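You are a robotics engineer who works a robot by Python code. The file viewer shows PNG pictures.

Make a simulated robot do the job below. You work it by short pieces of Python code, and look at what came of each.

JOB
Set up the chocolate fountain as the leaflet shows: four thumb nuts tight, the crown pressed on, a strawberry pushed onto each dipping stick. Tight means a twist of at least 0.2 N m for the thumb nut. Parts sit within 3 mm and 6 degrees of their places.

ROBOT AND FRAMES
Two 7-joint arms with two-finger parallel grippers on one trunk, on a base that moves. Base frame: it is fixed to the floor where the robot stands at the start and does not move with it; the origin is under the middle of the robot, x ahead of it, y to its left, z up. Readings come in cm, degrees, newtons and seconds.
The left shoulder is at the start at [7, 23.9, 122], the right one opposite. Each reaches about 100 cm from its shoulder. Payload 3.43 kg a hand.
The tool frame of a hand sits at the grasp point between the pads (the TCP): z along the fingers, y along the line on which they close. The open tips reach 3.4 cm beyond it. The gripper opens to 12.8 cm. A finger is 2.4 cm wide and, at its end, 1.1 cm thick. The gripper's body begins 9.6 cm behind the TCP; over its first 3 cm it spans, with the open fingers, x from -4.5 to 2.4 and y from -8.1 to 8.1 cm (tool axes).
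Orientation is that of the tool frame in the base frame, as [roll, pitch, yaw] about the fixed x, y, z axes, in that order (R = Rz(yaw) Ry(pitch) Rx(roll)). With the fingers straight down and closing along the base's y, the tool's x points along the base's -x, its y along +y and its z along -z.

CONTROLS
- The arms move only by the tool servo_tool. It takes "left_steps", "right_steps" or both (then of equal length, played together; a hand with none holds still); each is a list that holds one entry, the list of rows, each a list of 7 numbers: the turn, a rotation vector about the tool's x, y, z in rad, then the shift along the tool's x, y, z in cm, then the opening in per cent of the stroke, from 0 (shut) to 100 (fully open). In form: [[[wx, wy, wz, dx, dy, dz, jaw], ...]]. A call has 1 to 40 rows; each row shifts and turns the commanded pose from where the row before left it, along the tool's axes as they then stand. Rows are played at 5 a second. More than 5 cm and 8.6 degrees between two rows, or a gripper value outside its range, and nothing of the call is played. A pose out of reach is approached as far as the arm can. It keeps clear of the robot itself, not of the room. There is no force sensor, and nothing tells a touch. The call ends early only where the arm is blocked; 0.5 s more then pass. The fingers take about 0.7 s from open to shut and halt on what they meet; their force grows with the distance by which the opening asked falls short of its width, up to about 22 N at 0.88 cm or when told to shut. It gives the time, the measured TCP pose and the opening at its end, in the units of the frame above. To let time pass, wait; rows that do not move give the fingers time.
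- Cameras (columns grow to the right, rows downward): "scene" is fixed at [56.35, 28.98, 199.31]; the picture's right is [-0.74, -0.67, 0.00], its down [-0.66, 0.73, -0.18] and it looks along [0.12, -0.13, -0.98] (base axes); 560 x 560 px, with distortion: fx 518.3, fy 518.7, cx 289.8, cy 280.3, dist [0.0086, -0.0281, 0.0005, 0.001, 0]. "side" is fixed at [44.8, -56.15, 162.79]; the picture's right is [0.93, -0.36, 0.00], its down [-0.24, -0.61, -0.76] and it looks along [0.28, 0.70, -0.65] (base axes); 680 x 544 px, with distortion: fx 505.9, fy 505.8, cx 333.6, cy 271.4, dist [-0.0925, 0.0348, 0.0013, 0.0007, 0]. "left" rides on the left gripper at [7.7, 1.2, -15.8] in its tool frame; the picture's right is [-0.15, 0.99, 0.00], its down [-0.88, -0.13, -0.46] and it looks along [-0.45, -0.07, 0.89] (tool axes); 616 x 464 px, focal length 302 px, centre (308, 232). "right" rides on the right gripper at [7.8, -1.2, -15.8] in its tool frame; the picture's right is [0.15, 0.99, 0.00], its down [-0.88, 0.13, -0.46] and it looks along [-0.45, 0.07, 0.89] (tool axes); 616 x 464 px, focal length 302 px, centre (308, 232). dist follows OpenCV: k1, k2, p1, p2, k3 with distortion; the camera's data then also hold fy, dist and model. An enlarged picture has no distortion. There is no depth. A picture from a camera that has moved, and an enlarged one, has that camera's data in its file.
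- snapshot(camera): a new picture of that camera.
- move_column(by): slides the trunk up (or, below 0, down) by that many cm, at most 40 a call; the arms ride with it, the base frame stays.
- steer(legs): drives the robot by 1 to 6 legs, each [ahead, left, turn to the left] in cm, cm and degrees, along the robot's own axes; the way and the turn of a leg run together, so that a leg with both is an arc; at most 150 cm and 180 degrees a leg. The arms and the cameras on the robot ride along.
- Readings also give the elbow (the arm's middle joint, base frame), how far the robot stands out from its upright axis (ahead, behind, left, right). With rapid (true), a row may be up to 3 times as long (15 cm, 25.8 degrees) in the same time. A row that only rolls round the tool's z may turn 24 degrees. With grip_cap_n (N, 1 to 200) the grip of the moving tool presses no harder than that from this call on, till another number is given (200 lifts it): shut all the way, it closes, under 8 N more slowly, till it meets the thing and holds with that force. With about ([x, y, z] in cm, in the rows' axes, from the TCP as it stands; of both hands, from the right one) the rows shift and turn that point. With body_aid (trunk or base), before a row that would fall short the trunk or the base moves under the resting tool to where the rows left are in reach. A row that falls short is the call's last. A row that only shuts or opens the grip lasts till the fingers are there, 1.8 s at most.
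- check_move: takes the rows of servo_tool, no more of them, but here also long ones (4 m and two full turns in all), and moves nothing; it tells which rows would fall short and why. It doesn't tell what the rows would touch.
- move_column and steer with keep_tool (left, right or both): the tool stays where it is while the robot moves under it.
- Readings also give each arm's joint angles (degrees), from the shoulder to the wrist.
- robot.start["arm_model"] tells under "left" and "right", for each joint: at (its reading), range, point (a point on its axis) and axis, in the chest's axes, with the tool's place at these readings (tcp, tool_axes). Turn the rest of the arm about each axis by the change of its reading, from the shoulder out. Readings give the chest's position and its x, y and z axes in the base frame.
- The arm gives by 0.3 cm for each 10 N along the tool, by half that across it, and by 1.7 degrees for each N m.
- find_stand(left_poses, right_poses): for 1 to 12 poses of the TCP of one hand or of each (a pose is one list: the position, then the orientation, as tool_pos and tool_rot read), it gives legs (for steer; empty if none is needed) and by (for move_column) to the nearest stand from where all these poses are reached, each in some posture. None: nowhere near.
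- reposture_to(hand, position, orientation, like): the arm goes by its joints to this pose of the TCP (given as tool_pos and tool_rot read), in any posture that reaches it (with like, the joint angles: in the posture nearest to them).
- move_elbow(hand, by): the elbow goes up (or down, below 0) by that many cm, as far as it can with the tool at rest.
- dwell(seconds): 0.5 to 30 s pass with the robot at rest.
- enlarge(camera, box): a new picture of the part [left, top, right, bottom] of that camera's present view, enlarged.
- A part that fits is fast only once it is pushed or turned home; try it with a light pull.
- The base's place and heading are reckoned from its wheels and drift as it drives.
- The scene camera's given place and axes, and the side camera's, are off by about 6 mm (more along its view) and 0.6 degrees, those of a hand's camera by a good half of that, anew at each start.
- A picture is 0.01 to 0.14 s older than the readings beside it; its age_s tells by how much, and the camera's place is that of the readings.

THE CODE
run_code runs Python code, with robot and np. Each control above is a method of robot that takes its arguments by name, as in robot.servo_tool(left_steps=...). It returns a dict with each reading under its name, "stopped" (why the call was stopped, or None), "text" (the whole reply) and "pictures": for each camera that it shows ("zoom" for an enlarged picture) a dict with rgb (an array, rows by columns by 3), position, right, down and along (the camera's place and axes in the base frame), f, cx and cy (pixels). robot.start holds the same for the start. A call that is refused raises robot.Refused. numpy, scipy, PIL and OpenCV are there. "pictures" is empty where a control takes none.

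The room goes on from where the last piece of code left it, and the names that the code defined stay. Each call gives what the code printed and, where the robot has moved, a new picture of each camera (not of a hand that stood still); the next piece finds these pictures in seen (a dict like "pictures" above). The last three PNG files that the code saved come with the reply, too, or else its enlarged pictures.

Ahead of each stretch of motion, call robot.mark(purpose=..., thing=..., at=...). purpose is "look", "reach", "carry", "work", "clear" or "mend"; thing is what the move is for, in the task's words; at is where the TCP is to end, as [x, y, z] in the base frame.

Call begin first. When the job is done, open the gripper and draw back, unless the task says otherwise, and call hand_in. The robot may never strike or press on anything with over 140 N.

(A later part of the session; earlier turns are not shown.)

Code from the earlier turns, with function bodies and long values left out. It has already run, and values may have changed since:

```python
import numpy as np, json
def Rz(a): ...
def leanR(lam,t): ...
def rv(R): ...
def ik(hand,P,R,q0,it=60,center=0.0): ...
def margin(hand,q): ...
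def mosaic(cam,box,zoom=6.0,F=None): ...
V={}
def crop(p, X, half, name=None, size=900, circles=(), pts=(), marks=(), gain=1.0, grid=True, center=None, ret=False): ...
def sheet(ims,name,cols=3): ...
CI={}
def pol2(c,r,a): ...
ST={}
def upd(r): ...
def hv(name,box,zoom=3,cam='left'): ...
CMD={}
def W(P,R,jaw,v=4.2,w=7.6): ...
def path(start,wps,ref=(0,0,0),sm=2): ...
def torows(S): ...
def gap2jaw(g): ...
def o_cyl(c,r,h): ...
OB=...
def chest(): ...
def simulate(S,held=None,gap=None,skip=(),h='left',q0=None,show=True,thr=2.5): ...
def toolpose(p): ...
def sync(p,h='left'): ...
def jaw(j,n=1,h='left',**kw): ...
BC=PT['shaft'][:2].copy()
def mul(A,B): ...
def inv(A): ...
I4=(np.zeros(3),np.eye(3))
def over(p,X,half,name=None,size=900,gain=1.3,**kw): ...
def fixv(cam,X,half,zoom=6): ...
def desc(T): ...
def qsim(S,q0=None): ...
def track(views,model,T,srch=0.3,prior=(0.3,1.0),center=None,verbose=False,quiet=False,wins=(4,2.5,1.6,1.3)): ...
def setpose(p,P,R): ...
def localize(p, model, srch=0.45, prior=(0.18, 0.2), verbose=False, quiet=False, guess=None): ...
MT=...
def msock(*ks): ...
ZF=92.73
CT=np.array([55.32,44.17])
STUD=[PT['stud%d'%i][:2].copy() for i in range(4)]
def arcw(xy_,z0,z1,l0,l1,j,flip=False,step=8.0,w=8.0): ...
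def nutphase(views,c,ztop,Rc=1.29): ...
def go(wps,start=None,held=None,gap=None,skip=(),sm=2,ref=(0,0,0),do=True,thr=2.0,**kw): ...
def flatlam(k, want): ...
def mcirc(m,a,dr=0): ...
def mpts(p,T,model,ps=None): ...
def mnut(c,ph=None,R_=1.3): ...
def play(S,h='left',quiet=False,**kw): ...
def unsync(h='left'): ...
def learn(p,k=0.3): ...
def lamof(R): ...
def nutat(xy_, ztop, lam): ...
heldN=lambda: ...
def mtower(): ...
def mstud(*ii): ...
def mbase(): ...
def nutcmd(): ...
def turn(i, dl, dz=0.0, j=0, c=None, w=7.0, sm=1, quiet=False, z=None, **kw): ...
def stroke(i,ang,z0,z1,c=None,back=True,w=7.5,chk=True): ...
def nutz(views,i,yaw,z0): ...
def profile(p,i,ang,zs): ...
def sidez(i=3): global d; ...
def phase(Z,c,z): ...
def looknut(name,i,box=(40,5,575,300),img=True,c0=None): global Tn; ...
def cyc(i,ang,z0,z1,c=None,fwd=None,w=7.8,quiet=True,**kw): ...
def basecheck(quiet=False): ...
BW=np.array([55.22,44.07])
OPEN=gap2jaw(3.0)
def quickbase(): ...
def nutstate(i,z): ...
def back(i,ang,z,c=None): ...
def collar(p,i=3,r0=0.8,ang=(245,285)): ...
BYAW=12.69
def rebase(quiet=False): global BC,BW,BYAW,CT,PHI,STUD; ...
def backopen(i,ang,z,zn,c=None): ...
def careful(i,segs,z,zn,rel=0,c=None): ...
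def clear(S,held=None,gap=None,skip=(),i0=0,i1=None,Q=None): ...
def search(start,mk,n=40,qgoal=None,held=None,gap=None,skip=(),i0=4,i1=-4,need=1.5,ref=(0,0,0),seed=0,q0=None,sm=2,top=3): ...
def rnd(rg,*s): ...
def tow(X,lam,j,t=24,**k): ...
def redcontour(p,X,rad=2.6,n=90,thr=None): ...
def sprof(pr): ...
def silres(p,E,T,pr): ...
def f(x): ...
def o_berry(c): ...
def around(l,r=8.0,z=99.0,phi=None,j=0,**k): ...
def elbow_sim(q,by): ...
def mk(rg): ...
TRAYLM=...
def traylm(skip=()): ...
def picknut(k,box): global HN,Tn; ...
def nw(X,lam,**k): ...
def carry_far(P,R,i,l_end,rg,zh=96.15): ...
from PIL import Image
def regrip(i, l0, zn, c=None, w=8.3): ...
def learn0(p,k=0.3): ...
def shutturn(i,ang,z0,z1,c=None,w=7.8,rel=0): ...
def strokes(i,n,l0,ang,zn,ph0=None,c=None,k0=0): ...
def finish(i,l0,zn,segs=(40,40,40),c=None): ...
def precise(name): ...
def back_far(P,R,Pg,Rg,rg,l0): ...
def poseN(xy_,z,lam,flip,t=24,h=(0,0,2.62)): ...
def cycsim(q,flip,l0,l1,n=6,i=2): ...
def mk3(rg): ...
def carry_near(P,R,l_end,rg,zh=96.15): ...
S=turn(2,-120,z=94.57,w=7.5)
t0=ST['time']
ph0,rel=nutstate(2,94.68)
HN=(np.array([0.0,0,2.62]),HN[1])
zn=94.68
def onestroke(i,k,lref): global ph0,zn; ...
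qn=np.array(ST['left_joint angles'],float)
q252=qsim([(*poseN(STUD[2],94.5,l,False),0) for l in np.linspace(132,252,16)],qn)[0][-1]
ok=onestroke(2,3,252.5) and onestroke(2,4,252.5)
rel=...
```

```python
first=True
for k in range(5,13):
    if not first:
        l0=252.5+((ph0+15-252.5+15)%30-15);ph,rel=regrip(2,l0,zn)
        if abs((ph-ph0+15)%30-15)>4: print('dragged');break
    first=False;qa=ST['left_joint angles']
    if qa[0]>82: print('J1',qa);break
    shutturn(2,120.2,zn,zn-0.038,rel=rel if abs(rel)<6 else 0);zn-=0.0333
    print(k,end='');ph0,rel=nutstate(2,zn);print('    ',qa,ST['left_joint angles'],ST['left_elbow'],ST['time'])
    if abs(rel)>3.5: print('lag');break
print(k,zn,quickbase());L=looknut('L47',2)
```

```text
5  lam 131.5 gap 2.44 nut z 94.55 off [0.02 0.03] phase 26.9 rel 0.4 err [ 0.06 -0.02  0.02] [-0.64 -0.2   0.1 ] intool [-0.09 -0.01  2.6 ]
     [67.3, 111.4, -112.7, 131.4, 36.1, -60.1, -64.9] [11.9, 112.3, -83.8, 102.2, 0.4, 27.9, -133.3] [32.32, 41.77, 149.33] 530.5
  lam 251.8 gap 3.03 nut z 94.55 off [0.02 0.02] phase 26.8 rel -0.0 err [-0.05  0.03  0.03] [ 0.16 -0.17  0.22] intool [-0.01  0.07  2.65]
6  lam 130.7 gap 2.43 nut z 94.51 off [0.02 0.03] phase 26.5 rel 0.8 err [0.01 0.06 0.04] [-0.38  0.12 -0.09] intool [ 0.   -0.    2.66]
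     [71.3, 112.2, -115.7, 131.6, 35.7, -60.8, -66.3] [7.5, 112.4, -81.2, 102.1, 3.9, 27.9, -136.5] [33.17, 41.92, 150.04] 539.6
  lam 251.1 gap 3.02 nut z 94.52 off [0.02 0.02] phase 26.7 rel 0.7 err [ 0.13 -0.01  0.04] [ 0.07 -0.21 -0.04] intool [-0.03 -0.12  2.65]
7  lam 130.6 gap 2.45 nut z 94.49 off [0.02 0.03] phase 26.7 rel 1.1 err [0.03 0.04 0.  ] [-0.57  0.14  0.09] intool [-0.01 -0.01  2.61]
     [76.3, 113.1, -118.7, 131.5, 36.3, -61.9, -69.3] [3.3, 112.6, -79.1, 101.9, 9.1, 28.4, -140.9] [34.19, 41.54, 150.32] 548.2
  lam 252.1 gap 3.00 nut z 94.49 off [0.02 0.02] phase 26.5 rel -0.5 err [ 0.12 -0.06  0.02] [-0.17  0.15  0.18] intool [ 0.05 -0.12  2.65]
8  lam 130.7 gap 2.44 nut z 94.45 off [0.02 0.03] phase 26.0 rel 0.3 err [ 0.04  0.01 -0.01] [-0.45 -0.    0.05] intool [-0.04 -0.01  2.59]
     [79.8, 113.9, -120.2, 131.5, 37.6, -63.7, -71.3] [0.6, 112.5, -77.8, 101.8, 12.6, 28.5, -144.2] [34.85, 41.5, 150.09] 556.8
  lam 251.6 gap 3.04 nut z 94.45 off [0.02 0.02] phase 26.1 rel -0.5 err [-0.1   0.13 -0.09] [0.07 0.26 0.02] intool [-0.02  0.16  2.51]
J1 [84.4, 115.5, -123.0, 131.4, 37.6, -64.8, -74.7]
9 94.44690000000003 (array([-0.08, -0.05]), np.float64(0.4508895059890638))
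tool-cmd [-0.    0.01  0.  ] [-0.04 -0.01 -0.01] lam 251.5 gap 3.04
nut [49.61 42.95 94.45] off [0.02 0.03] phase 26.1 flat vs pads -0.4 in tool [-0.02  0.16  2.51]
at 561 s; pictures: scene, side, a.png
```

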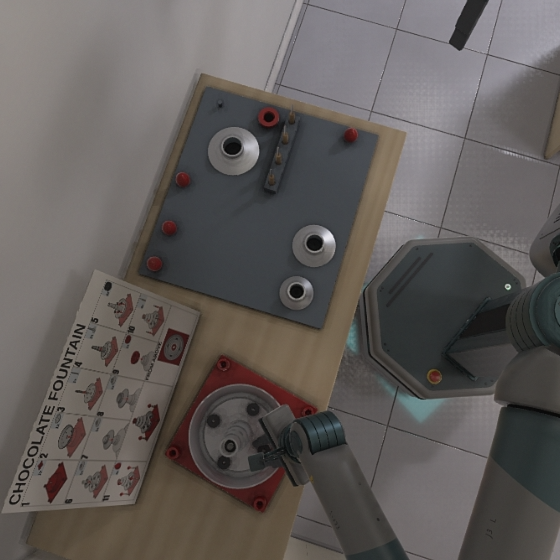

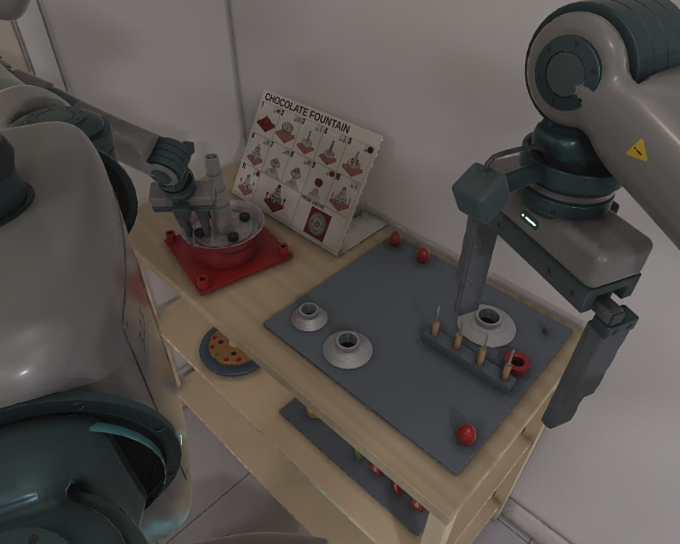

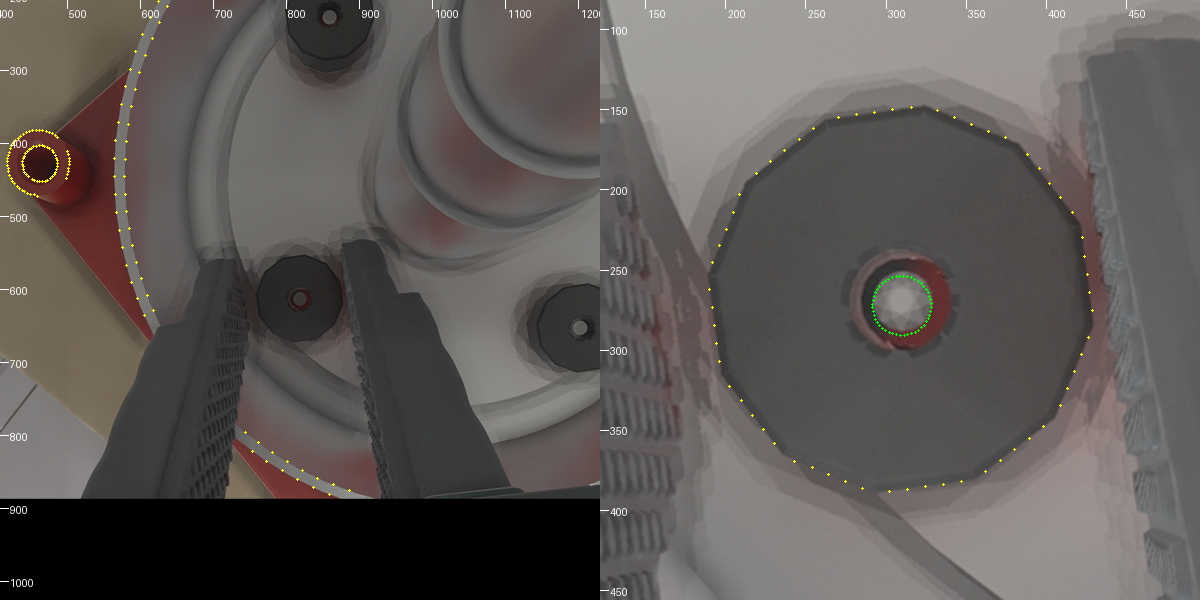

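```python
print(elbow_sim(ST['left_joint angles'],5).round())
r=upd(robot.move_elbow(hand='left',by=5));print(r['stopped'],ST['left_joint angles'],ST['left_elbow'],ST['time'])
ph,rel=nutstate(2,zn);learn0(V['Lq']);CMD['left']=(*toolpose(V['Lq']),OPEN)
first=True
if abs((ph-ph0+15)%30-15)<4 and ST['left_joint angles'][0]<75:
  for k in range(9,13):
    if not first:
        l0=252.5+((ph0+15-252.5+15)%30-15);ph,rel=regrip(2,l0,zn)
        if abs((ph-ph0+15)%30-15)>4: print('dragged');break
    first=False;qa=ST['left_joint angles']
    shutturn(2,120.2,zn,zn-0.038,rel=rel if abs(rel)<6 else 0);zn-=0.0333
    print(k,end='');ph0,rel=nutstate(2,zn);print('    ',qa,ST['left_joint angles'],ST['left_elbow'],ST['time'])
    if abs(rel)>3.5: print('lag');break
print(k,zn,quickbase());L=looknut('L48',2)
```

```text
[  62.  111. -110.  131.   35.  -58.  -64.]
None [67.3, 111.5, -113.5, 131.2, 35.1, -58.9, -65.7] [21.96, 41.57, 140.28] 562.2
  lam 251.3 gap 3.04 nut z 94.45 off [0.02 0.03] phase 26.1 rel -0.3 err [ 0.06 -0.02 -0.  ] [-0.1  -0.06 -0.08] intool [-0.01  0.09  2.51]
9  lam 130.9 gap 2.42 nut z 94.42 off [0.02 0.03] phase 25.7 rel -0.1 err [-0.    0.04 -0.04] [-0.3  -0.07  0.32] intool [ 0.02 -0.01  2.58]
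     [67.3, 111.5, -113.5, 131.2, 35.1, -58.9, -65.7] [13.1, 112.0, -84.2, 102.1, -2.3, 27.8, -131.8] [31.44, 41.85, 149.19] 566.5
  lam 250.2 gap 3.05 nut z 94.42 off [0.02 0.02] phase 25.8 rel 0.6 err [ 0.05 -0.02  0.06] [-0.06 -0.18 -0.1 ] intool [-0.   -0.06  2.68]
10  lam 131.0 gap 2.43 nut z 94.39 off [0.02 0.03] phase 26.0 rel 0.1 err [-0.02  0.05  0.07] [-0.08 -0.03  0.4 ] intool [ 0.01 -0.01  2.69]
     [69.9, 112.1, -115.2, 131.4, 35.0, -59.2, -66.8] [9.6, 112.2, -82.4, 102.1, 1.7, 27.6, -135.3] [32.62, 41.57, 149.67] 574.9
  lam 251.4 gap 3.02 nut z 94.38 off [0.02 0.03] phase 25.8 rel -0.6 err [0.   0.02 0.03] [ 0.09 -0.02  0.37] intool [-0.01  0.02  2.65]
11  lam 130.4 gap 2.42 nut z 94.35 off [0.02 0.03] phase 25.7 rel 0.2 err [-0.03  0.08  0.02] [-0.23 -0.01  0.12] intool [ 0.05 -0.01  2.65]
     [72.2, 112.5, -116.2, 131.6, 35.8, -60.8, -67.5] [6.7, 112.1, -80.8, 101.8, 4.8, 27.9, -138.2] [33.49, 42.0, 149.82] 584.1
  lam 250.9 gap 3.05 nut z 94.34 off [0.01 0.02] phase 25.7 rel -0.2 err [-0.04  0.   -0.06] [ 0.14  0.1  -0.08] intool [0.05 0.04 2.58]
12  lam 129.5 gap 2.45 nut z 94.32 off [0.02 0.03] phase 25.6 rel 1.1 err [-0.    0.08 -0.03] [-0.37  0.28  0.06] intool [ 0.06 -0.    2.6 ]
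     [77.4, 113.5, -119.7, 131.4, 36.1, -62.0, -70.7] [3.7, 112.2, -78.9, 101.7, 6.9, 28.2, -139.8] [34.15, 41.52, 149.98] 593.5
12 94.31370000000004 (array([-0.09, -0.05]), np.float64(0.4278436828603703))
tool-cmd [-0.    0.08 -0.03] [-0.37  0.29  0.05] lam 129.5 gap 2.45
nut [49.61 42.95 94.32] off [0.02 0.03] phase 25.6 flat vs pads 1.1 in tool [ 0.06 -0.    2.6 ]
at 593 s; pictures: scene, left, side, a.png
```

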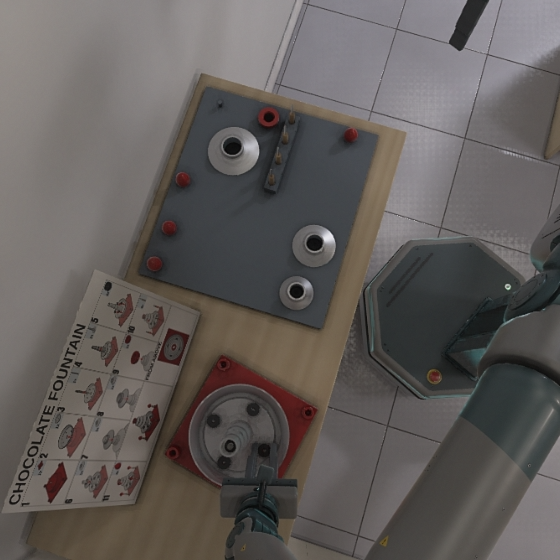

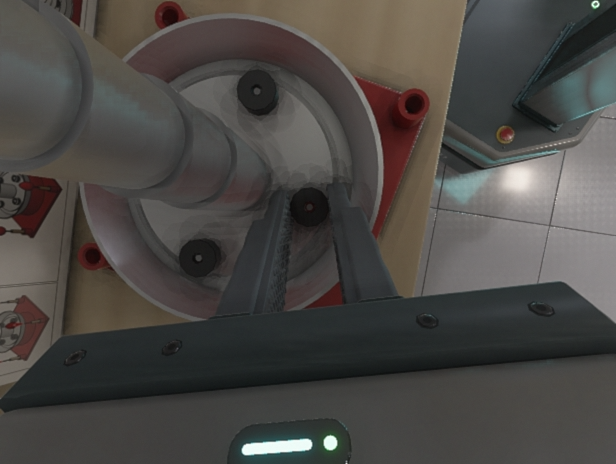

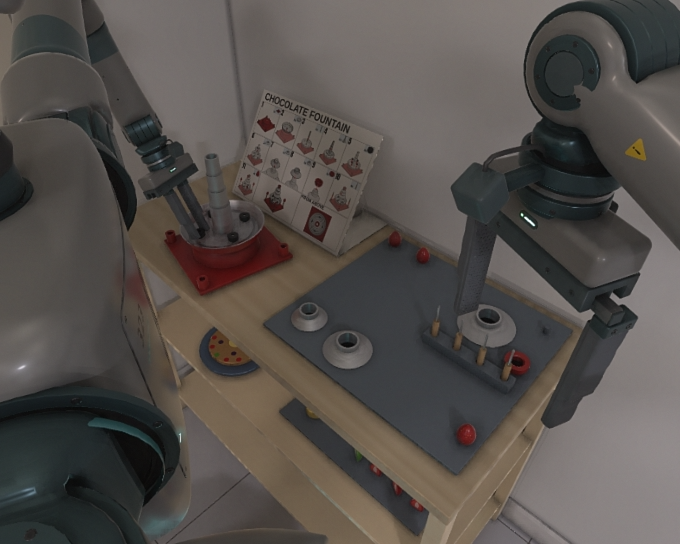

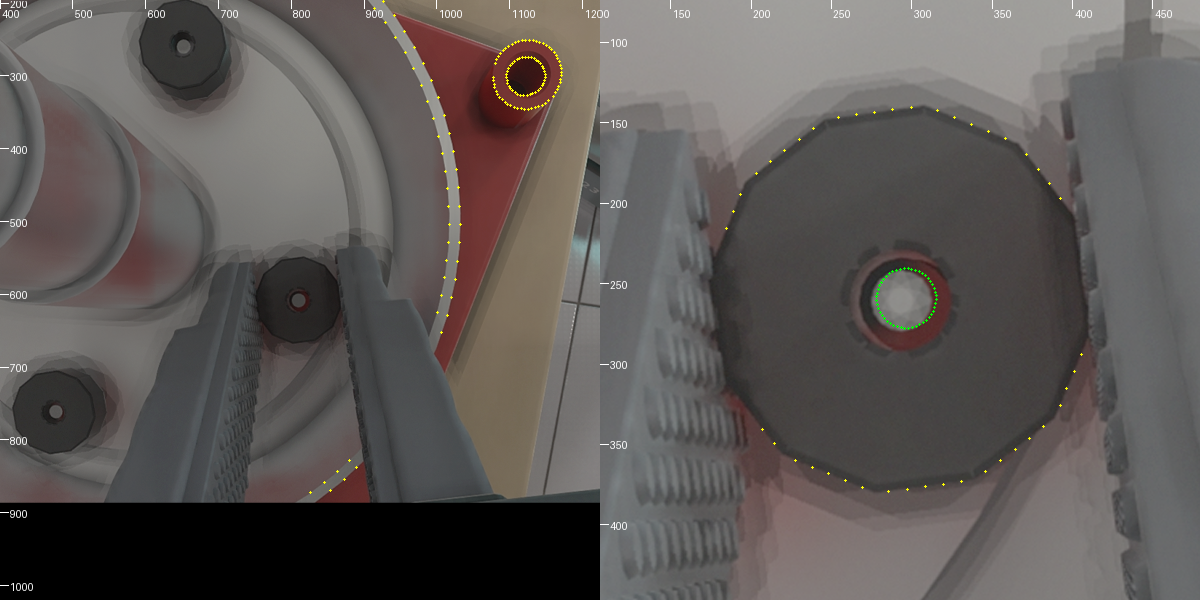

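```python
print(finish(2,250.6,94.31,segs=(26,14,14,14,14)));L=looknut('L49',2)
```

```text
lam 249.8 gap 3.06 nut z 94.32 off [0.02 0.03] phase 25.5 rel 0.7 err [ 0.09 -0.11  0.13] [-0.25 -0.22 -0.11] intool [ 0.06 -0.13  2.77]
   base (array([-0.09, -0.05]), np.float64(0.42965317034871536))
  lam 225.4 gap 2.47 nut z 94.31 off [0.02 0.03] phase 0.6 rel 0.2 err [-0.02 -0.04  0.05] [-0.01 -0.08  1.01] intool [ 0.05 -0.01  2.69]
    base [-0.09 -0.05] 0.43 slip 1.1
  lam 211.1 gap 2.45 nut z 94.32 off [0.02 0.03] phase 20.4 rel 4.3 err [0.01 0.01 0.05] [-0.09 -0.1   0.94] intool [ 0.01 -0.    2.65]
    base [-0.09 -0.06] 0.41 slip 3.8
True
tool-cmd [0.01 0.01 0.06] [-0.1  -0.07  0.95] lam 211.2 gap 2.45
nut [49.61 42.95 94.33] off [0.02 0.03] phase 20.4 flat vs pads 4.3 in tool [ 0.01 -0.    2.65]
at 601 s; pictures: scene, left, side, a.png
```

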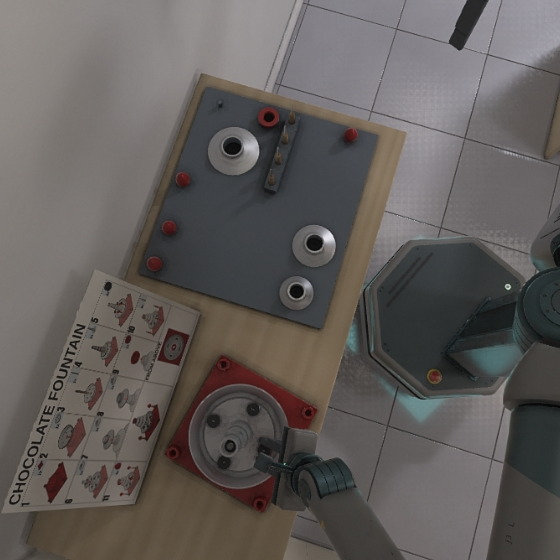

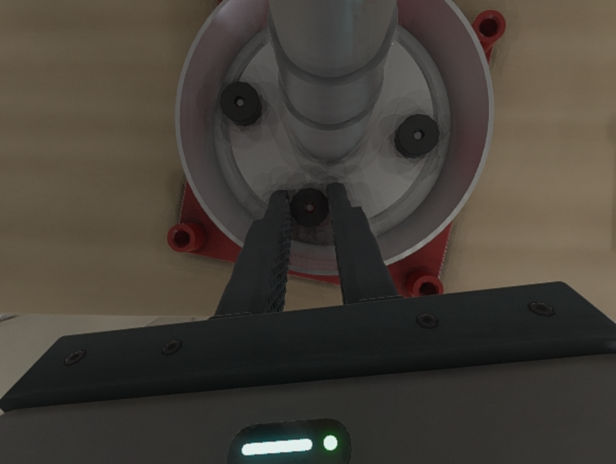

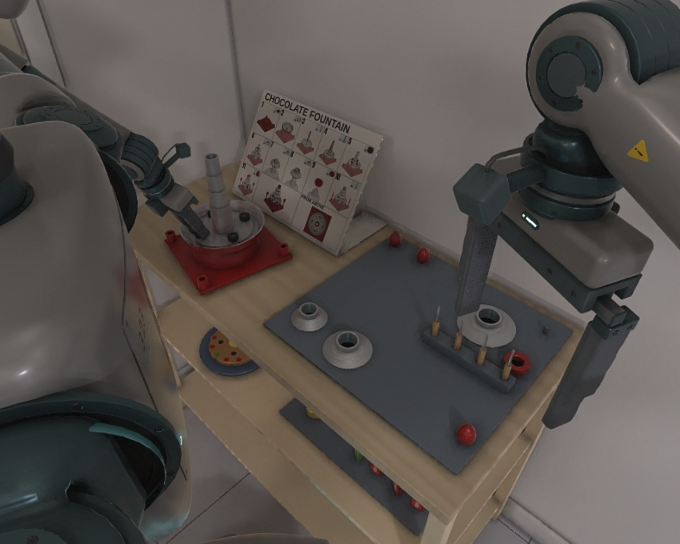

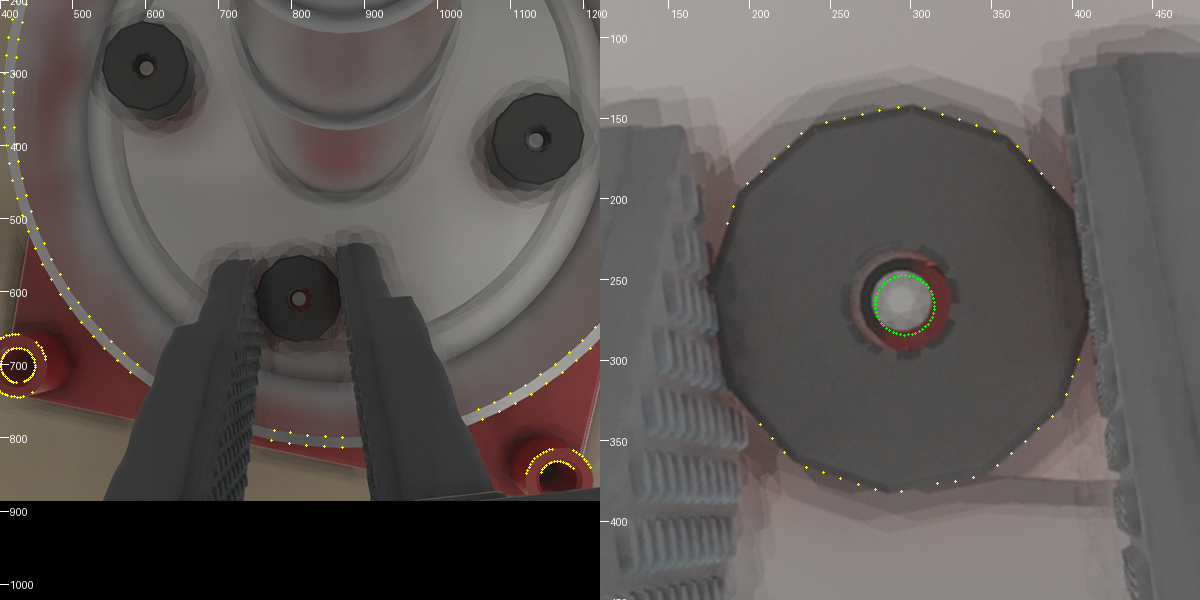

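```python
play(turn(2,-5,z=94.29,w=5),quiet=True);ph,rel=nutstate(2,94.31)
if rel>7.5:
    (Pa,Ra),La=precise('La')
    robot.mark(purpose='clear',thing='thumb nut',at=[float(v) for v in CMD['left'][0]])
    jaw(OPEN,2)
    (Pb,Rb),Lb=precise('Lb')
    print('spring',Pb-Pa,np.degrees(rv(Rb@Ra.T)));nutstate(2,94.31)
Image.new('RGB',(8,8)).save('a.png')
```

```text
lam 206.1 gap 2.50 nut z 94.31 off [0.02 0.04] phase 19.9 rel 8.8 err [-0.04 -0.01  0.04] [ 0.02 -0.21  0.77] intool [ 0.05 -0.01  2.66]
gap 3.01 None
spring [-0.08  0.13 -0.13] [ 0.13  0.33 -0.45]
  lam 206.3 gap 3.01 nut z 94.32 off [0.02 0.03] phase 19.8 rel 8.5 err [-0.11  0.11 -0.1 ] [0.17 0.13 0.32] intool [0.13 0.14 2.54]
at 602 s; pictures: scene, left, side, a.png
```

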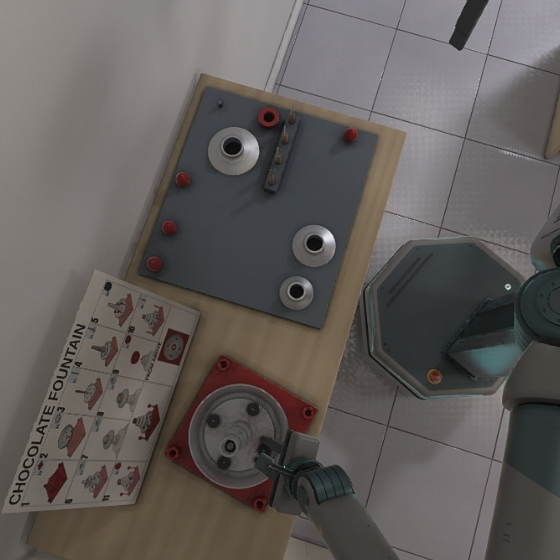

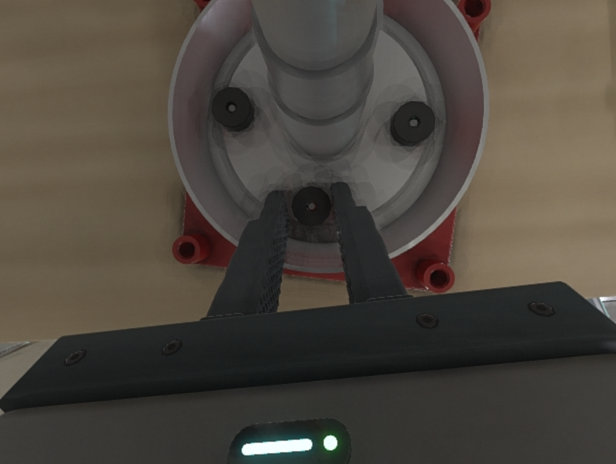

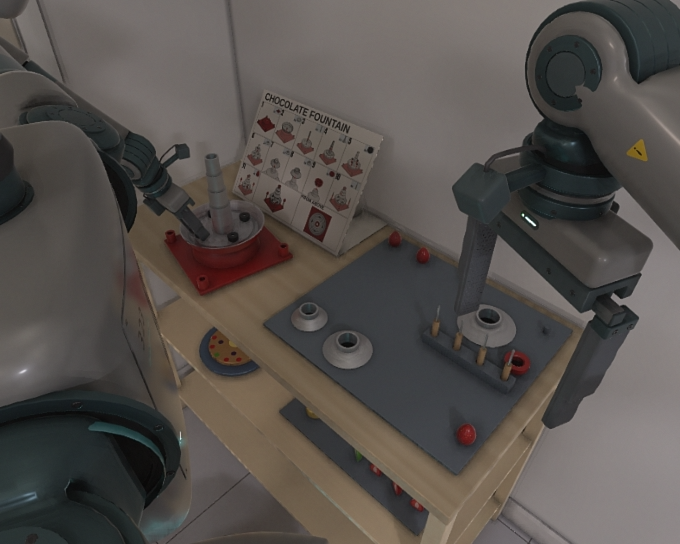

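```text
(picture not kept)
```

```python
OB.pop('stud2');OB['nutS2']=o_cyl([*STUD[2],ZF],1.3,1.6)
learn(Lb,0.5);P,R,j=unsync()
ims=[]
for k,h in (('tL',7),('tM',6),('tS',5)):
    p=fixv('side',CI[k+'_O'][:3]-[0,0,1.2],h+0.5);ims.append(crop(p,CI[k+'_O'][:3]-[0,0,1.2],h,size=560,gain=1.3,circles=[CI[k+'_B'],np.r_[CI[k+'_O'][:2],CI[k+'_O'][2]-1.2,CI[k+'_O'][3]]]))
    print(k,CI[k+'_O'],CI[k+'_I'],CI[k+'_B'])
p=fixv('side',CI['cr_O'][:3]-[0,0,1],4);ims.append(crop(p,CI['cr_O'][:3]-[0,0,1],3.5,size=560,gain=1.5));print(CI['cr_O'])
p=fixv('side',[*CT,104],11);ims.append(crop(p,[*CT,104],10,size=560,gain=1.3))
p=fixv('side',[90.5,-8,92],11);ims.append(crop(p,[90.5,-8,92],10,size=560,gain=1.5))
sheet(ims,'a.png')
p=mosaic('side',[232,85,385,255],6);Image.fromarray(np.clip(p['rgb']*1.35,0,255).astype('uint8')).save('b.png')
for k,v in TRAYLM.items(): print(k,[{a:b for a,b in m.items()} for m in v])
print(MT)
```

```text
actual-raw [-0.03  0.05 -0.02] [ 0.04 -0.01  0.3 ]
tL [99.65 -1.17 89.53  2.52] [99.65 -1.18 89.53  2.16] [99.65 -1.18 86.92  5.99]
tM [70.53  3.41 89.52  2.23] [70.54  3.41 89.52  1.86] [70.53  3.41 86.92  4.89]
tS [66.31 14.13 89.53  1.98] [66.32 14.13 89.53  1.62] [66.31 14.13 86.92  3.8 ]
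[ 98.69 -12.43  88.51   2.4 ]
tL [{'n': 'tL_I', 'c': array([99.65, -1.18, 89.53,  2.16]), 'pol': 1, 'ch': None, 'thr': 0.6}, {'n': 'tL_B', 'c': array([99.65, -1.18, 86.92,  5.99]), 'pol': -1, 'ch': None, 'thr': 0.6}]
cr [{'n': 'cr_O', 'c': array([ 98.69, -12.43,  88.51,   2.4 ]), 'pol': -1, 'ch': 'red', 'thr': 0.6}]
tM [{'n': 'tM_I', 'c': array([70.54,  3.41, 89.52,  1.86]), 'pol': 1, 'ch': None, 'thr': 0.6}, {'n': 'tM_B', 'c': array([70.53,  3.41, 86.92,  4.89]), 'pol': -1, 'ch': None, 'thr': 0.6}]
tS [{'n': 'tS_I', 'c': array([66.32, 14.13, 89.53,  1.62]), 'pol': 1, 'ch': None, 'thr': 0.6}, {'n': 'tS_B', 'c': array([66.31, 14.13, 86.92,  3.8 ]), 'pol': -1, 'ch': None, 'thr': 0.6}]
[{'n': 'topI', 'c': array([ 0.  ,  0.  , 19.45,  1.24]), 'pol': 0, 'thr': 0.5}, {'n': 'fl', 'c': array([0.  , 0.  , 0.34, 7.  ]), 'pol': 0}, {'n': 'bore', 'c': array([0.  , 0.  , 0.  , 1.24]), 'pol': 0, 'thr': 2, 'cams': []}, {'n': 'h0', 'c': array([5.8 , 0.  , 0.34, 0.4 ]), 'pol': 0}, {'n': 'h1', 'c': array([0.  , 5.8 , 0.34, 0.4 ]), 'pol': 0}, {'n': 'h2', 'c': array([-5.8 ,  0.  ,  0.34,  0.4 ]), 'pol': 0}, {'n': 'h3', 'c': array([-0.  , -5.8 ,  0.34,  0.4 ]), 'pol': 0}]
at 602 s; pictures: a.png, b.png
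```

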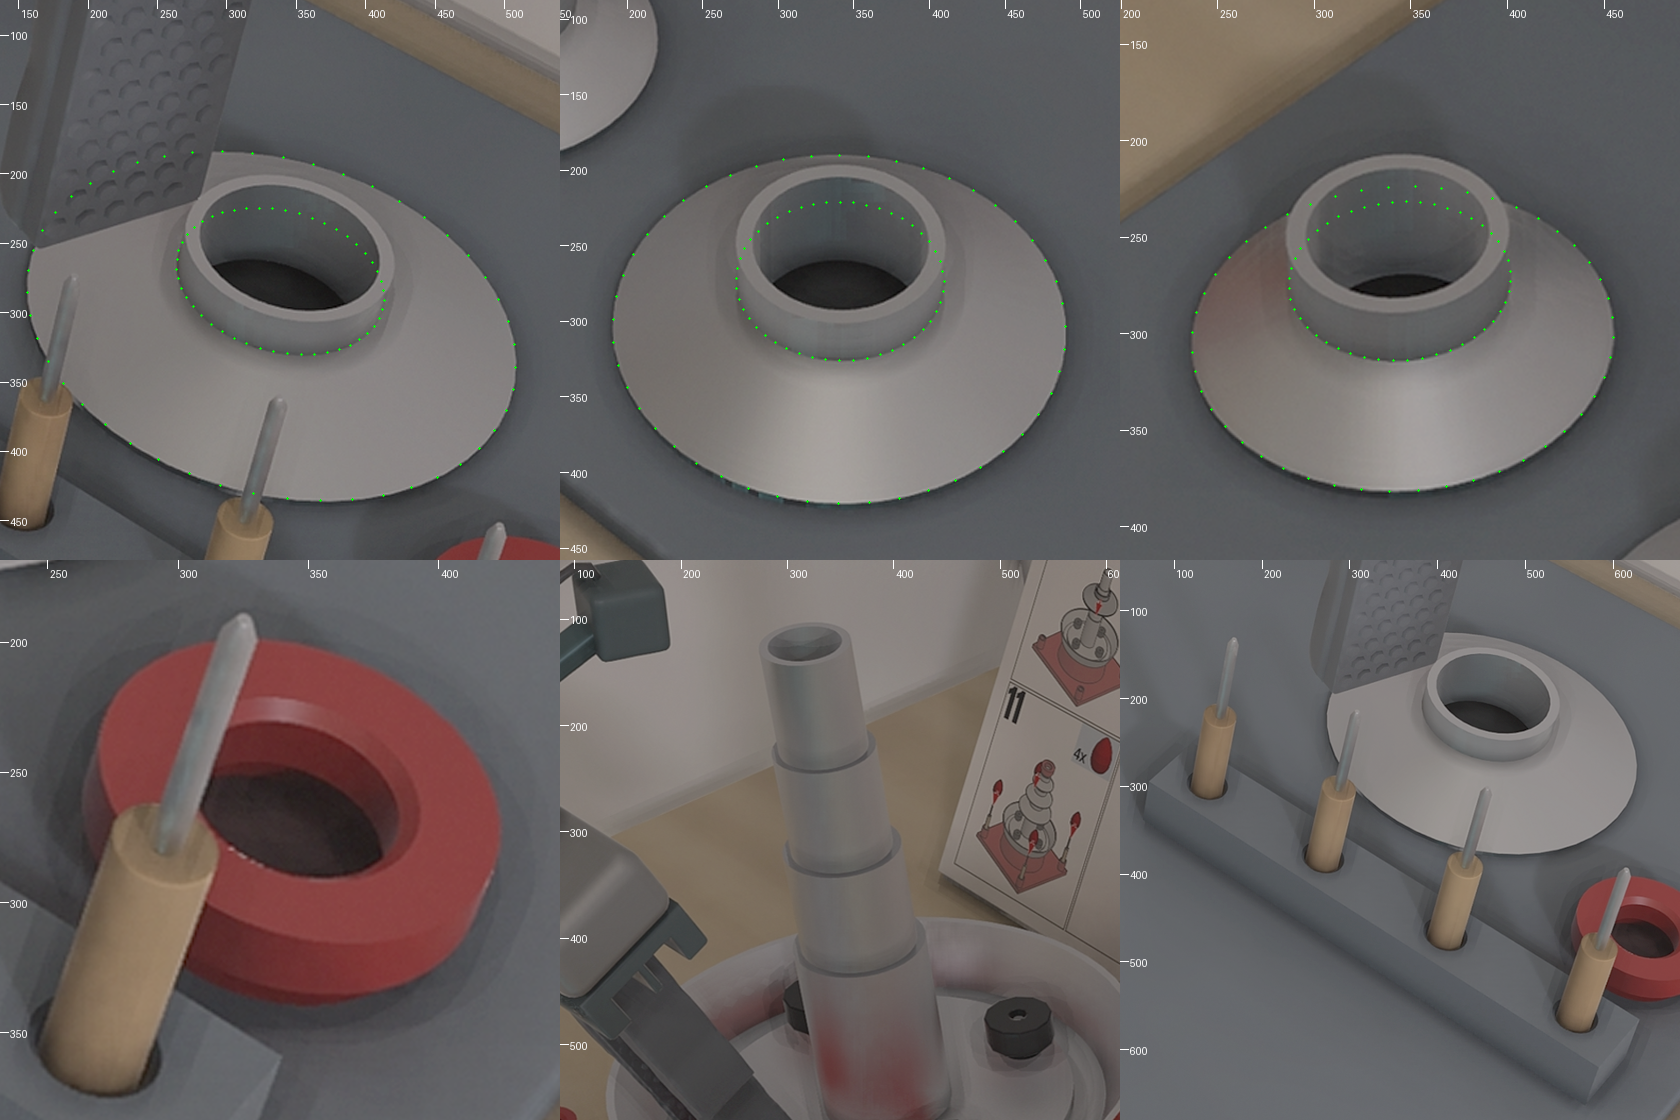

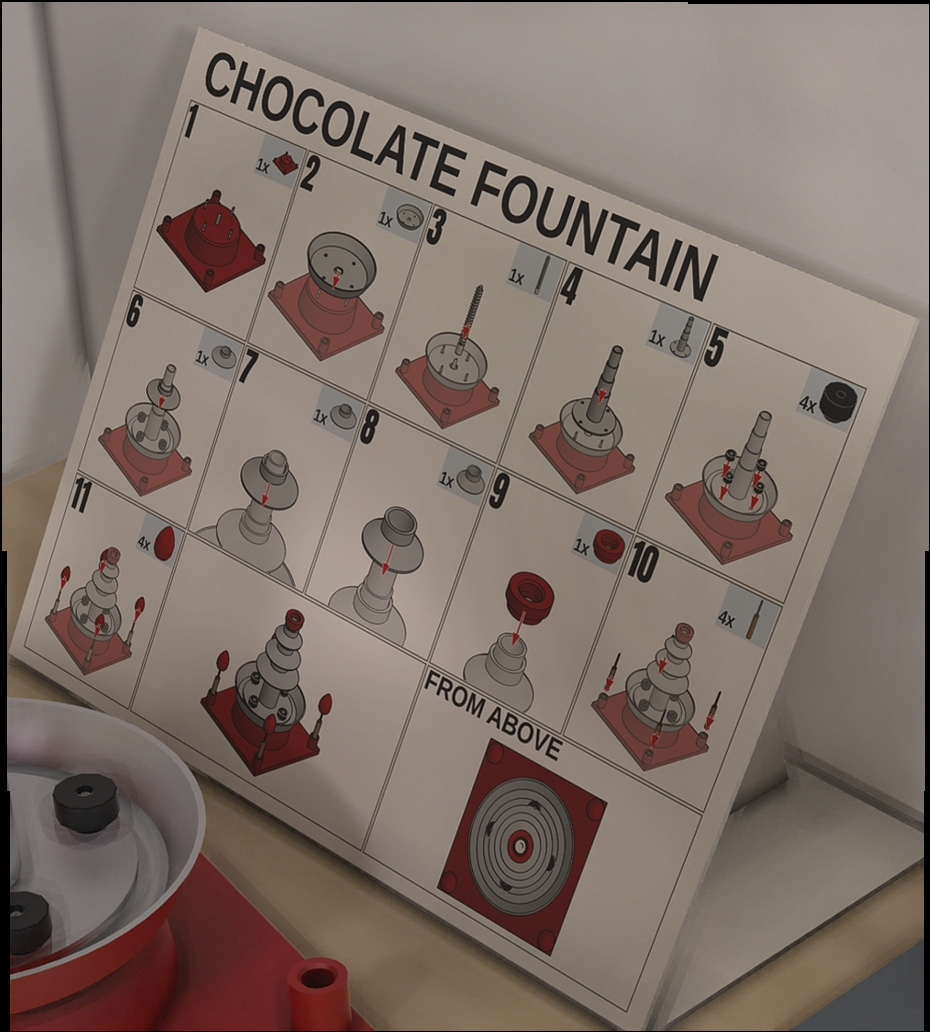

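```python
cp,cR=chest()
def bestq(P,R,seeds=None):
    out=[]
    for q0 in seeds or ([80,40,-105,80,60,-50,-130],[80,60,-105,110,60,-80,-60],[75,90,-105,110,60,-70,-20],[75,90,-105,90,110,-70,60],[70,40,-95,120,60,-90,20],[70,40,-95,100,100,-80,120]):
        q,e,pts=ik('left',cR.T@(P-cp),cR.T@R,q0,it=60)
        if e<0.1: out.append((np.min(margin('left',q)/np.array([1,1,1,.5,1,1,1])),q))
    return max(out,key=lambda t:t[0]) if out else (None,None)
HG=np.array([0,0,2.78])
def hold(X,lam,t=23,h=HG): R=leanR(lam,t);return np.array(X[:3],float)-R@h,R
for nm,X in (('L',CI['tL_O']),('M',CI['tM_O']),('S',CI['tS_O']),('cr',CI['cr_O']),('top',[*CT,116.5]),('seat',[*CT,102.6])):
    print(nm)
    for lam in range(0,360,30):
        m,q=bestq(*hold(X,lam))
        print('   ',lam,None if q is None else (round(m),q.round().astype(int).tolist()))
Image.new('RGB',(8,8)).save('a.png')
```

```text
L
    0 None
    30 None
    60 (39, [75, 22, -99, 39, 115, -76, 71])
    90 (51, [71, 33, -90, 60, 103, -64, 110])
    120 (19, [78, 38, -106, 76, 97, -44, 153])
    150 (23, [88, 35, -124, 86, 77, -34, -148])
    180 (42, [77, 35, -105, 89, 56, -57, -112])
    210 (43, [75, 29, -101, 85, 53, -72, -83])
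    240 (36, [78, 21, -106, 74, 63, -79, -58])
    270 (32, [79, 13, -110, 58, 77, -83, -40])
    300 (26, [77, 6, -107, 35, 86, -89, -28])
    330 None
M
    0 (36, [75, 46, -106, 106, 93, -79, 58])
    30 (42, [74, 53, -105, 107, 96, -69, 80])
    60 (52, [64, 60, -93, 112, 90, -63, 107])
    90 (33, [43, 65, -71, 120, 77, -61, 139])
    120 (12, [86, 64, -130, 128, 49, -37, -160])
    150 (18, [76, 63, -122, 135, 29, -54, -116])
    180 (12, [72, 55, -119, 138, 25, -74, -80])
    210 (16, [64, 48, -107, 136, 32, -93, -55])
    240 (24, [80, 37, -123, 130, 50, -90, -16])
    270 (23, [77, 36, -115, 122, 64, -92, 3])
    300 (25, [77, 38, -111, 114, 76, -90, 21])
    330 (29, [76, 41, -108, 108, 86, -86, 39])
S
    0 (36, [75, 61, -107, 110, 90, -79, 49])
    30 (43, [69, 67, -100, 109, 95, -72, 68])
    60 (53, [62, 74, -94, 112, 95, -62, 91])
    90 (51, [43, 79, -76, 118, 87, -52, 121])
    120 (6, [55, 83, -96, 126, 67, -38, 166])
    150 (21, [76, 82, -123, 133, 34, -42, -135])
    180 (10, [65, 76, -114, 139, 21, -61, -95])
    210 (8, [63, 68, -110, 140, 25, -81, -63])
    240 (15, [69, 59, -113, 137, 38, -91, -32])
    270 (24, [76, 54, -117, 130, 55, -91, -5])
    300 (26, [75, 54, -112, 122, 69, -89, 14])
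    330 (30, [75, 56, -109, 115, 81, -85, 31])
cr
    0 None
    30 None
    60 (38, [70, 15, -87, 43, 102, -76, 83])
    90 (48, [69, 25, -89, 63, 97, -61, 122])
    120 (4, [69, 29, -92, 78, 79, -52, 168])
    150 (34, [81, 26, -113, 86, 65, -44, -137])
    180 (43, [75, 23, -104, 86, 53, -63, -103])
    210 (39, [76, 16, -105, 80, 56, -74, -75])
    240 (32, [76, 9, -105, 67, 64, -82, -54])
    270 (25, [73, 2, -99, 48, 68, -90, -39])
    300 (10, [72, -13, -96, 10, 75, -91, -34])
    330 None
top
    0 (15, [22, 107, -33, 102, 105, -100, 3])
    30 (7, [47, 102, -50, 95, 108, -108, 27])
    60 (7, [78, 103, -75, 91, 111, -108, 52])
    90 (19, [74, 109, -74, 93, 117, -96, 76])
    120 (29, [82, 116, -80, 100, 116, -86, 104])
    150 (26, [95, 121, -85, 110, -74, 83, -42])
    180 (13, [39, 134, -71, 120, 121, -35, 159])
    210 (23, [98, 124, -85, 128, 81, -83, -146])
    240 (24, [82, 119, -78, 132, 74, -85, -106])
    270 (13, [87, 110, -80, 130, 73, -102, -73])
    300 (3, [84, 103, -78, 122, 79, -112, -44])
    330 (22, [20, 111, -33, 112, 97, -93, -19])
seat
    0 (19, [72, 96, -89, 101, 91, -96, 5])
    30 (22, [69, 97, -87, 93, 101, -93, 25])
    60 (30, [65, 100, -86, 90, 112, -85, 45])
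    90 (41, [62, 106, -88, 92, 120, -73, 66])
    120 (34, [71, 113, -96, 99, 119, -62, 93])
    150 (29, [71, 118, -98, 108, 112, -48, 127])
    180 (21, [-2, 126, -71, 118, 67, 10, -146])
    210 (27, [62, 120, -95, 127, 62, -42, -128])
    240 (27, [81, 115, -103, 130, 55, -68, -95])
    270 (32, [77, 107, -98, 128, 58, -81, -63])
    300 (24, [77, 101, -96, 121, 68, -91, -37])
    330 (19, [75, 97, -92, 111, 79, -96, -15])
at 602 s; pictures: a.png
```

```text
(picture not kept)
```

```python
Pg,Rg=hold(CI['tL_O'],195);GL=gap2jaw(6.2)
def mkL(rg):
    a=rnd(rg,3,3,1,12,2,1.5,15,10)
    return [W(P+[0,0,2.2],R,OPEN,v=1.6),tow(np.r_[pol2(BC,8.3,228),97.6],212+a[7],OPEN),tow(np.array([61+a[4],34.5+a[5],97.6]),230+a[6],28),tow(np.array([78,23,97.5])+a[:3],210+a[3],38),W(Pg+[-3,3,8],Rz(3)@Rg,GL),W(Pg+[0,0,4.3],Rg,GL,v=3),W(Pg+[0,0,2.0],Rg,GL,v=1.5)]
w=search(CMD['left'],mkL,n=25,qgoal=[(2,-100,0.1)],i0=4,i1=-4,need=1.5)
robot.mark(purpose='reach',thing='large tier',at=[float(v) for v in Pg])
S,q=go(w,thr=2.5)
L=hv('Lp',(60,5,600,330),3);P,R=localize(L,traylm(),guess=CMD['left'][0],prior=(0.2,0.2));print(P-CMD['left'][0],np.degrees(rv(R@CMD['left'][1].T)))
over(L,CI['tL_O'][:3],10,'a.png',size=800,gain=1.4)
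```

```text
cost 12.1 rows 23 [ 75  33 -99  89  54 -68 -98] [ 90  26  32   6 109  35  57] [3 6 2 5 2 9 6] (np.float64(2.3853455466653872), 'tower', 5)
rows 23 ikerr 0.01 margins [ 90  26  33   6 109  35  57] qend [  75   33 -100   89   54  -68  -98] elbow [ 70.  22. 126.] 
  near: [('fing', 'nutS2', 0.06, 0), ('fing', 'tower', 0.27, 0), ('fing', 'bowl', 0.74, 0), ('fing', 'tierL', 1.16, 23)]
every row is in reach
t 607.6 cmd [98.6  -1.46 94.09] read-cmd [ 0.48  0.24 -0.13] [0.33 0.19 0.56] cam-cmd [0.66 0.29 0.14] [0.34 0.02 0.46] gap 6.15 
  q [75.8, 33.4, -99.8, 89.8, 53.5, -68.3, -97.1] elbow [70.72, 21.82, 126.67] chest [28.21, -23.02, 136.62]
track d [-0.21 -0.16  0.03] [-0.02 -0.09 -0.12] sd [0.01 0.01 0.01 0.08 0.1  0.04] le:tL_I 60/0.13 le:tL_B 83/0.14 le:cr_O 44/0.07
[ 0.41  0.23 -0.05] [0.35 0.19 0.63]
at 608 s; pictures: scene, left, side, a.png
```

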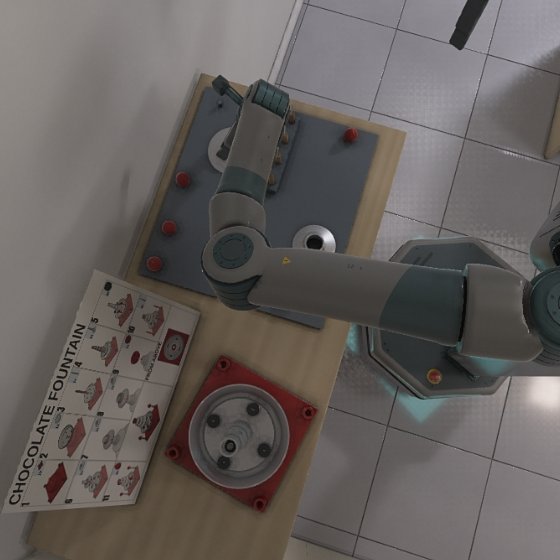

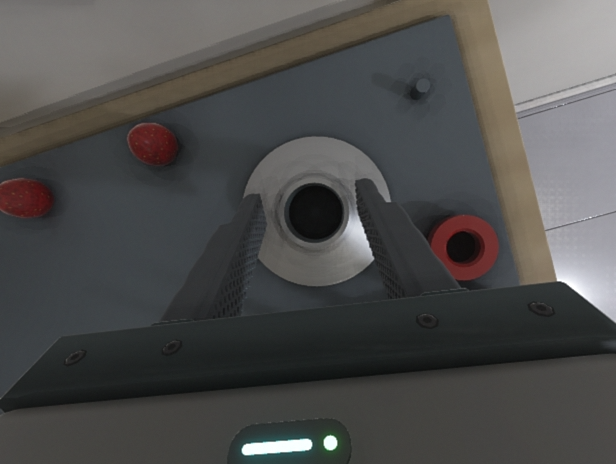

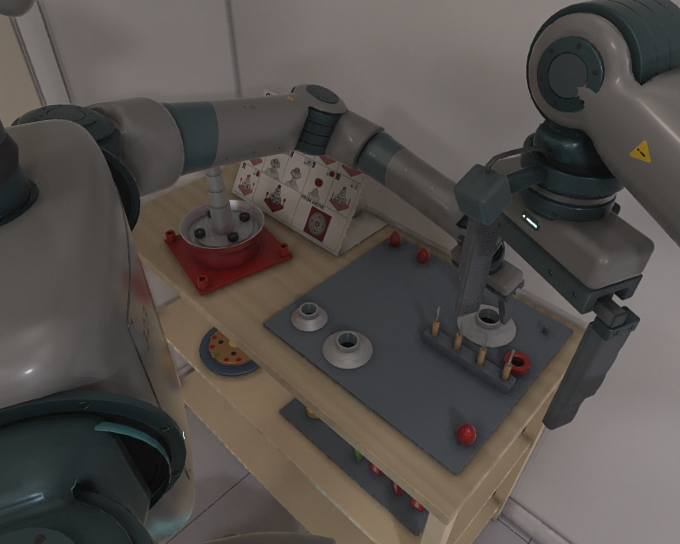

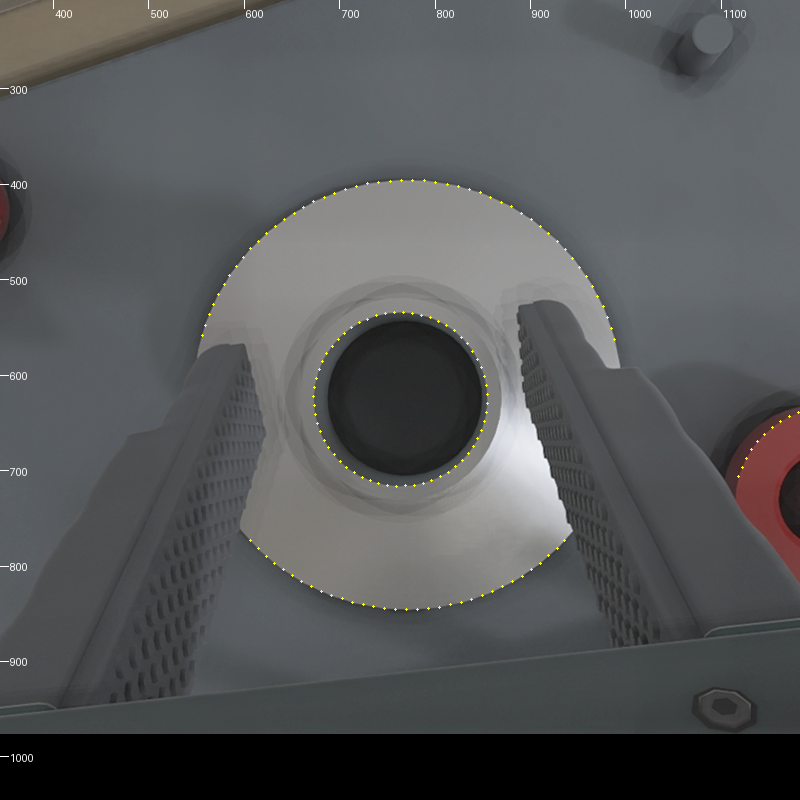

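```python
learn(L,0.6);sync(L)
print(BC,BW,CT,BYAW);db,dy,s,d=rebase()
Tt=track([s,d],[dict(n='ttop',c=np.r_[CT,ZF+19.11,1.24],pol=0)],I4,srch=0.3,prior=([.3,.3,.1],[.01,.01,.01]),center=np.r_[CT,111.8])
V['sB']=s;V['dB']=d
def mtier(k): 
    o=CI[k+'_O'];return [dict(n='I',c=np.r_[0,0,0,CI[k+'_I'][3]],pol=1,thr=0.6),dict(n='B',c=np.r_[0,0,-2.61,CI[k+'_B'][3]],pol=-1,thr=0.6)]
def picktier(k,ob,lam,box=(60,5,600,330)):
    global HT_,TT_
    Pg,Rg=hold(CI[k+'_O'],lam);g=2*CI[k+'_O'][3]
    S=path(CMD['left'],[W(Pg,Rg,gap2jaw(g+0.7),v=0.7)]);simulate(S,thr=1);play(S,quiet=True);jaw(0,2)
    TRAYLM.pop(k);OB.pop(ob)
    L=hv('Lp2',box,3.5);P,R=localize(L,traylm()+[dict(m,c=np.r_[CI[k+'_O'][:3]+m['c'][:3],m['c'][3]]) for m in mtier(k)],guess=CMD['left'][0],prior=(0.12,0.12));learn(L,0.4)
    TT_=track([L],mtier(k),(CI[k+'_O'][:3],np.eye(3)),srch=0.2,prior=([.2,.2,.1],[.3,.3,.01]));print(desc(TT_))
    HT_=mul(inv((P,R)),TT_);print('collar top in tool',HT_[0]);over(L,TT_[0],8,'a.png',size=600,gain=1.4)
picktier('tL','tierL',195)
```

```text
actual-raw [ 0.41  0.23 -0.05] [0.35 0.19 0.63]
sync [ 0.41  0.23 -0.05] [0.35 0.19 0.63]
[55.26 44.17] [55.25 44.06] [55.26 44.19] 12.50004310410849
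base moved [-0.09 -0.05] 0.4 bowl [-0.01 -0.01] BC [55.17 44.12] yaw 12.90
track d [ 0.1  -0.1  -0.01] [-0.  0. -0.] sd [0.01 0.02 0.1  0.01 0.01 0.01] sc:ttop 54/0.14
rows 5 ikerr 0.01 margins [ 94  56  47  55 110  47  74] qend [  74   33 -100   88   52  -66  -97] elbow [ 71.  22. 126.] 
  near: [('fing', 'tierL', 0.27, 5)]
gap 4.9 None
track d [-0.1  -0.02  0.02] [-0.01 -0.03  0.  ] sd [0.01 0.01 0.01 0.08 0.07 0.12] le:I 60/0.19 le:B 85/0.17
actual-raw [ 0.25  0.12 -0.03] [ 0.09 -0.01  0.13]
track d [-0.  0. -0.] [-0.01 -0.03 -0.  ] sd [0.   0.   0.01 0.1  0.09 0.01] le:I 60/0.20 le:B 85/0.19
[99.65 -1.17 89.53] tilt [-0.03  0.01] yaw 0.00
collar top in tool [-0.09 -0.    2.74]
at 610 s; pictures: scene, left, side, a.png
```

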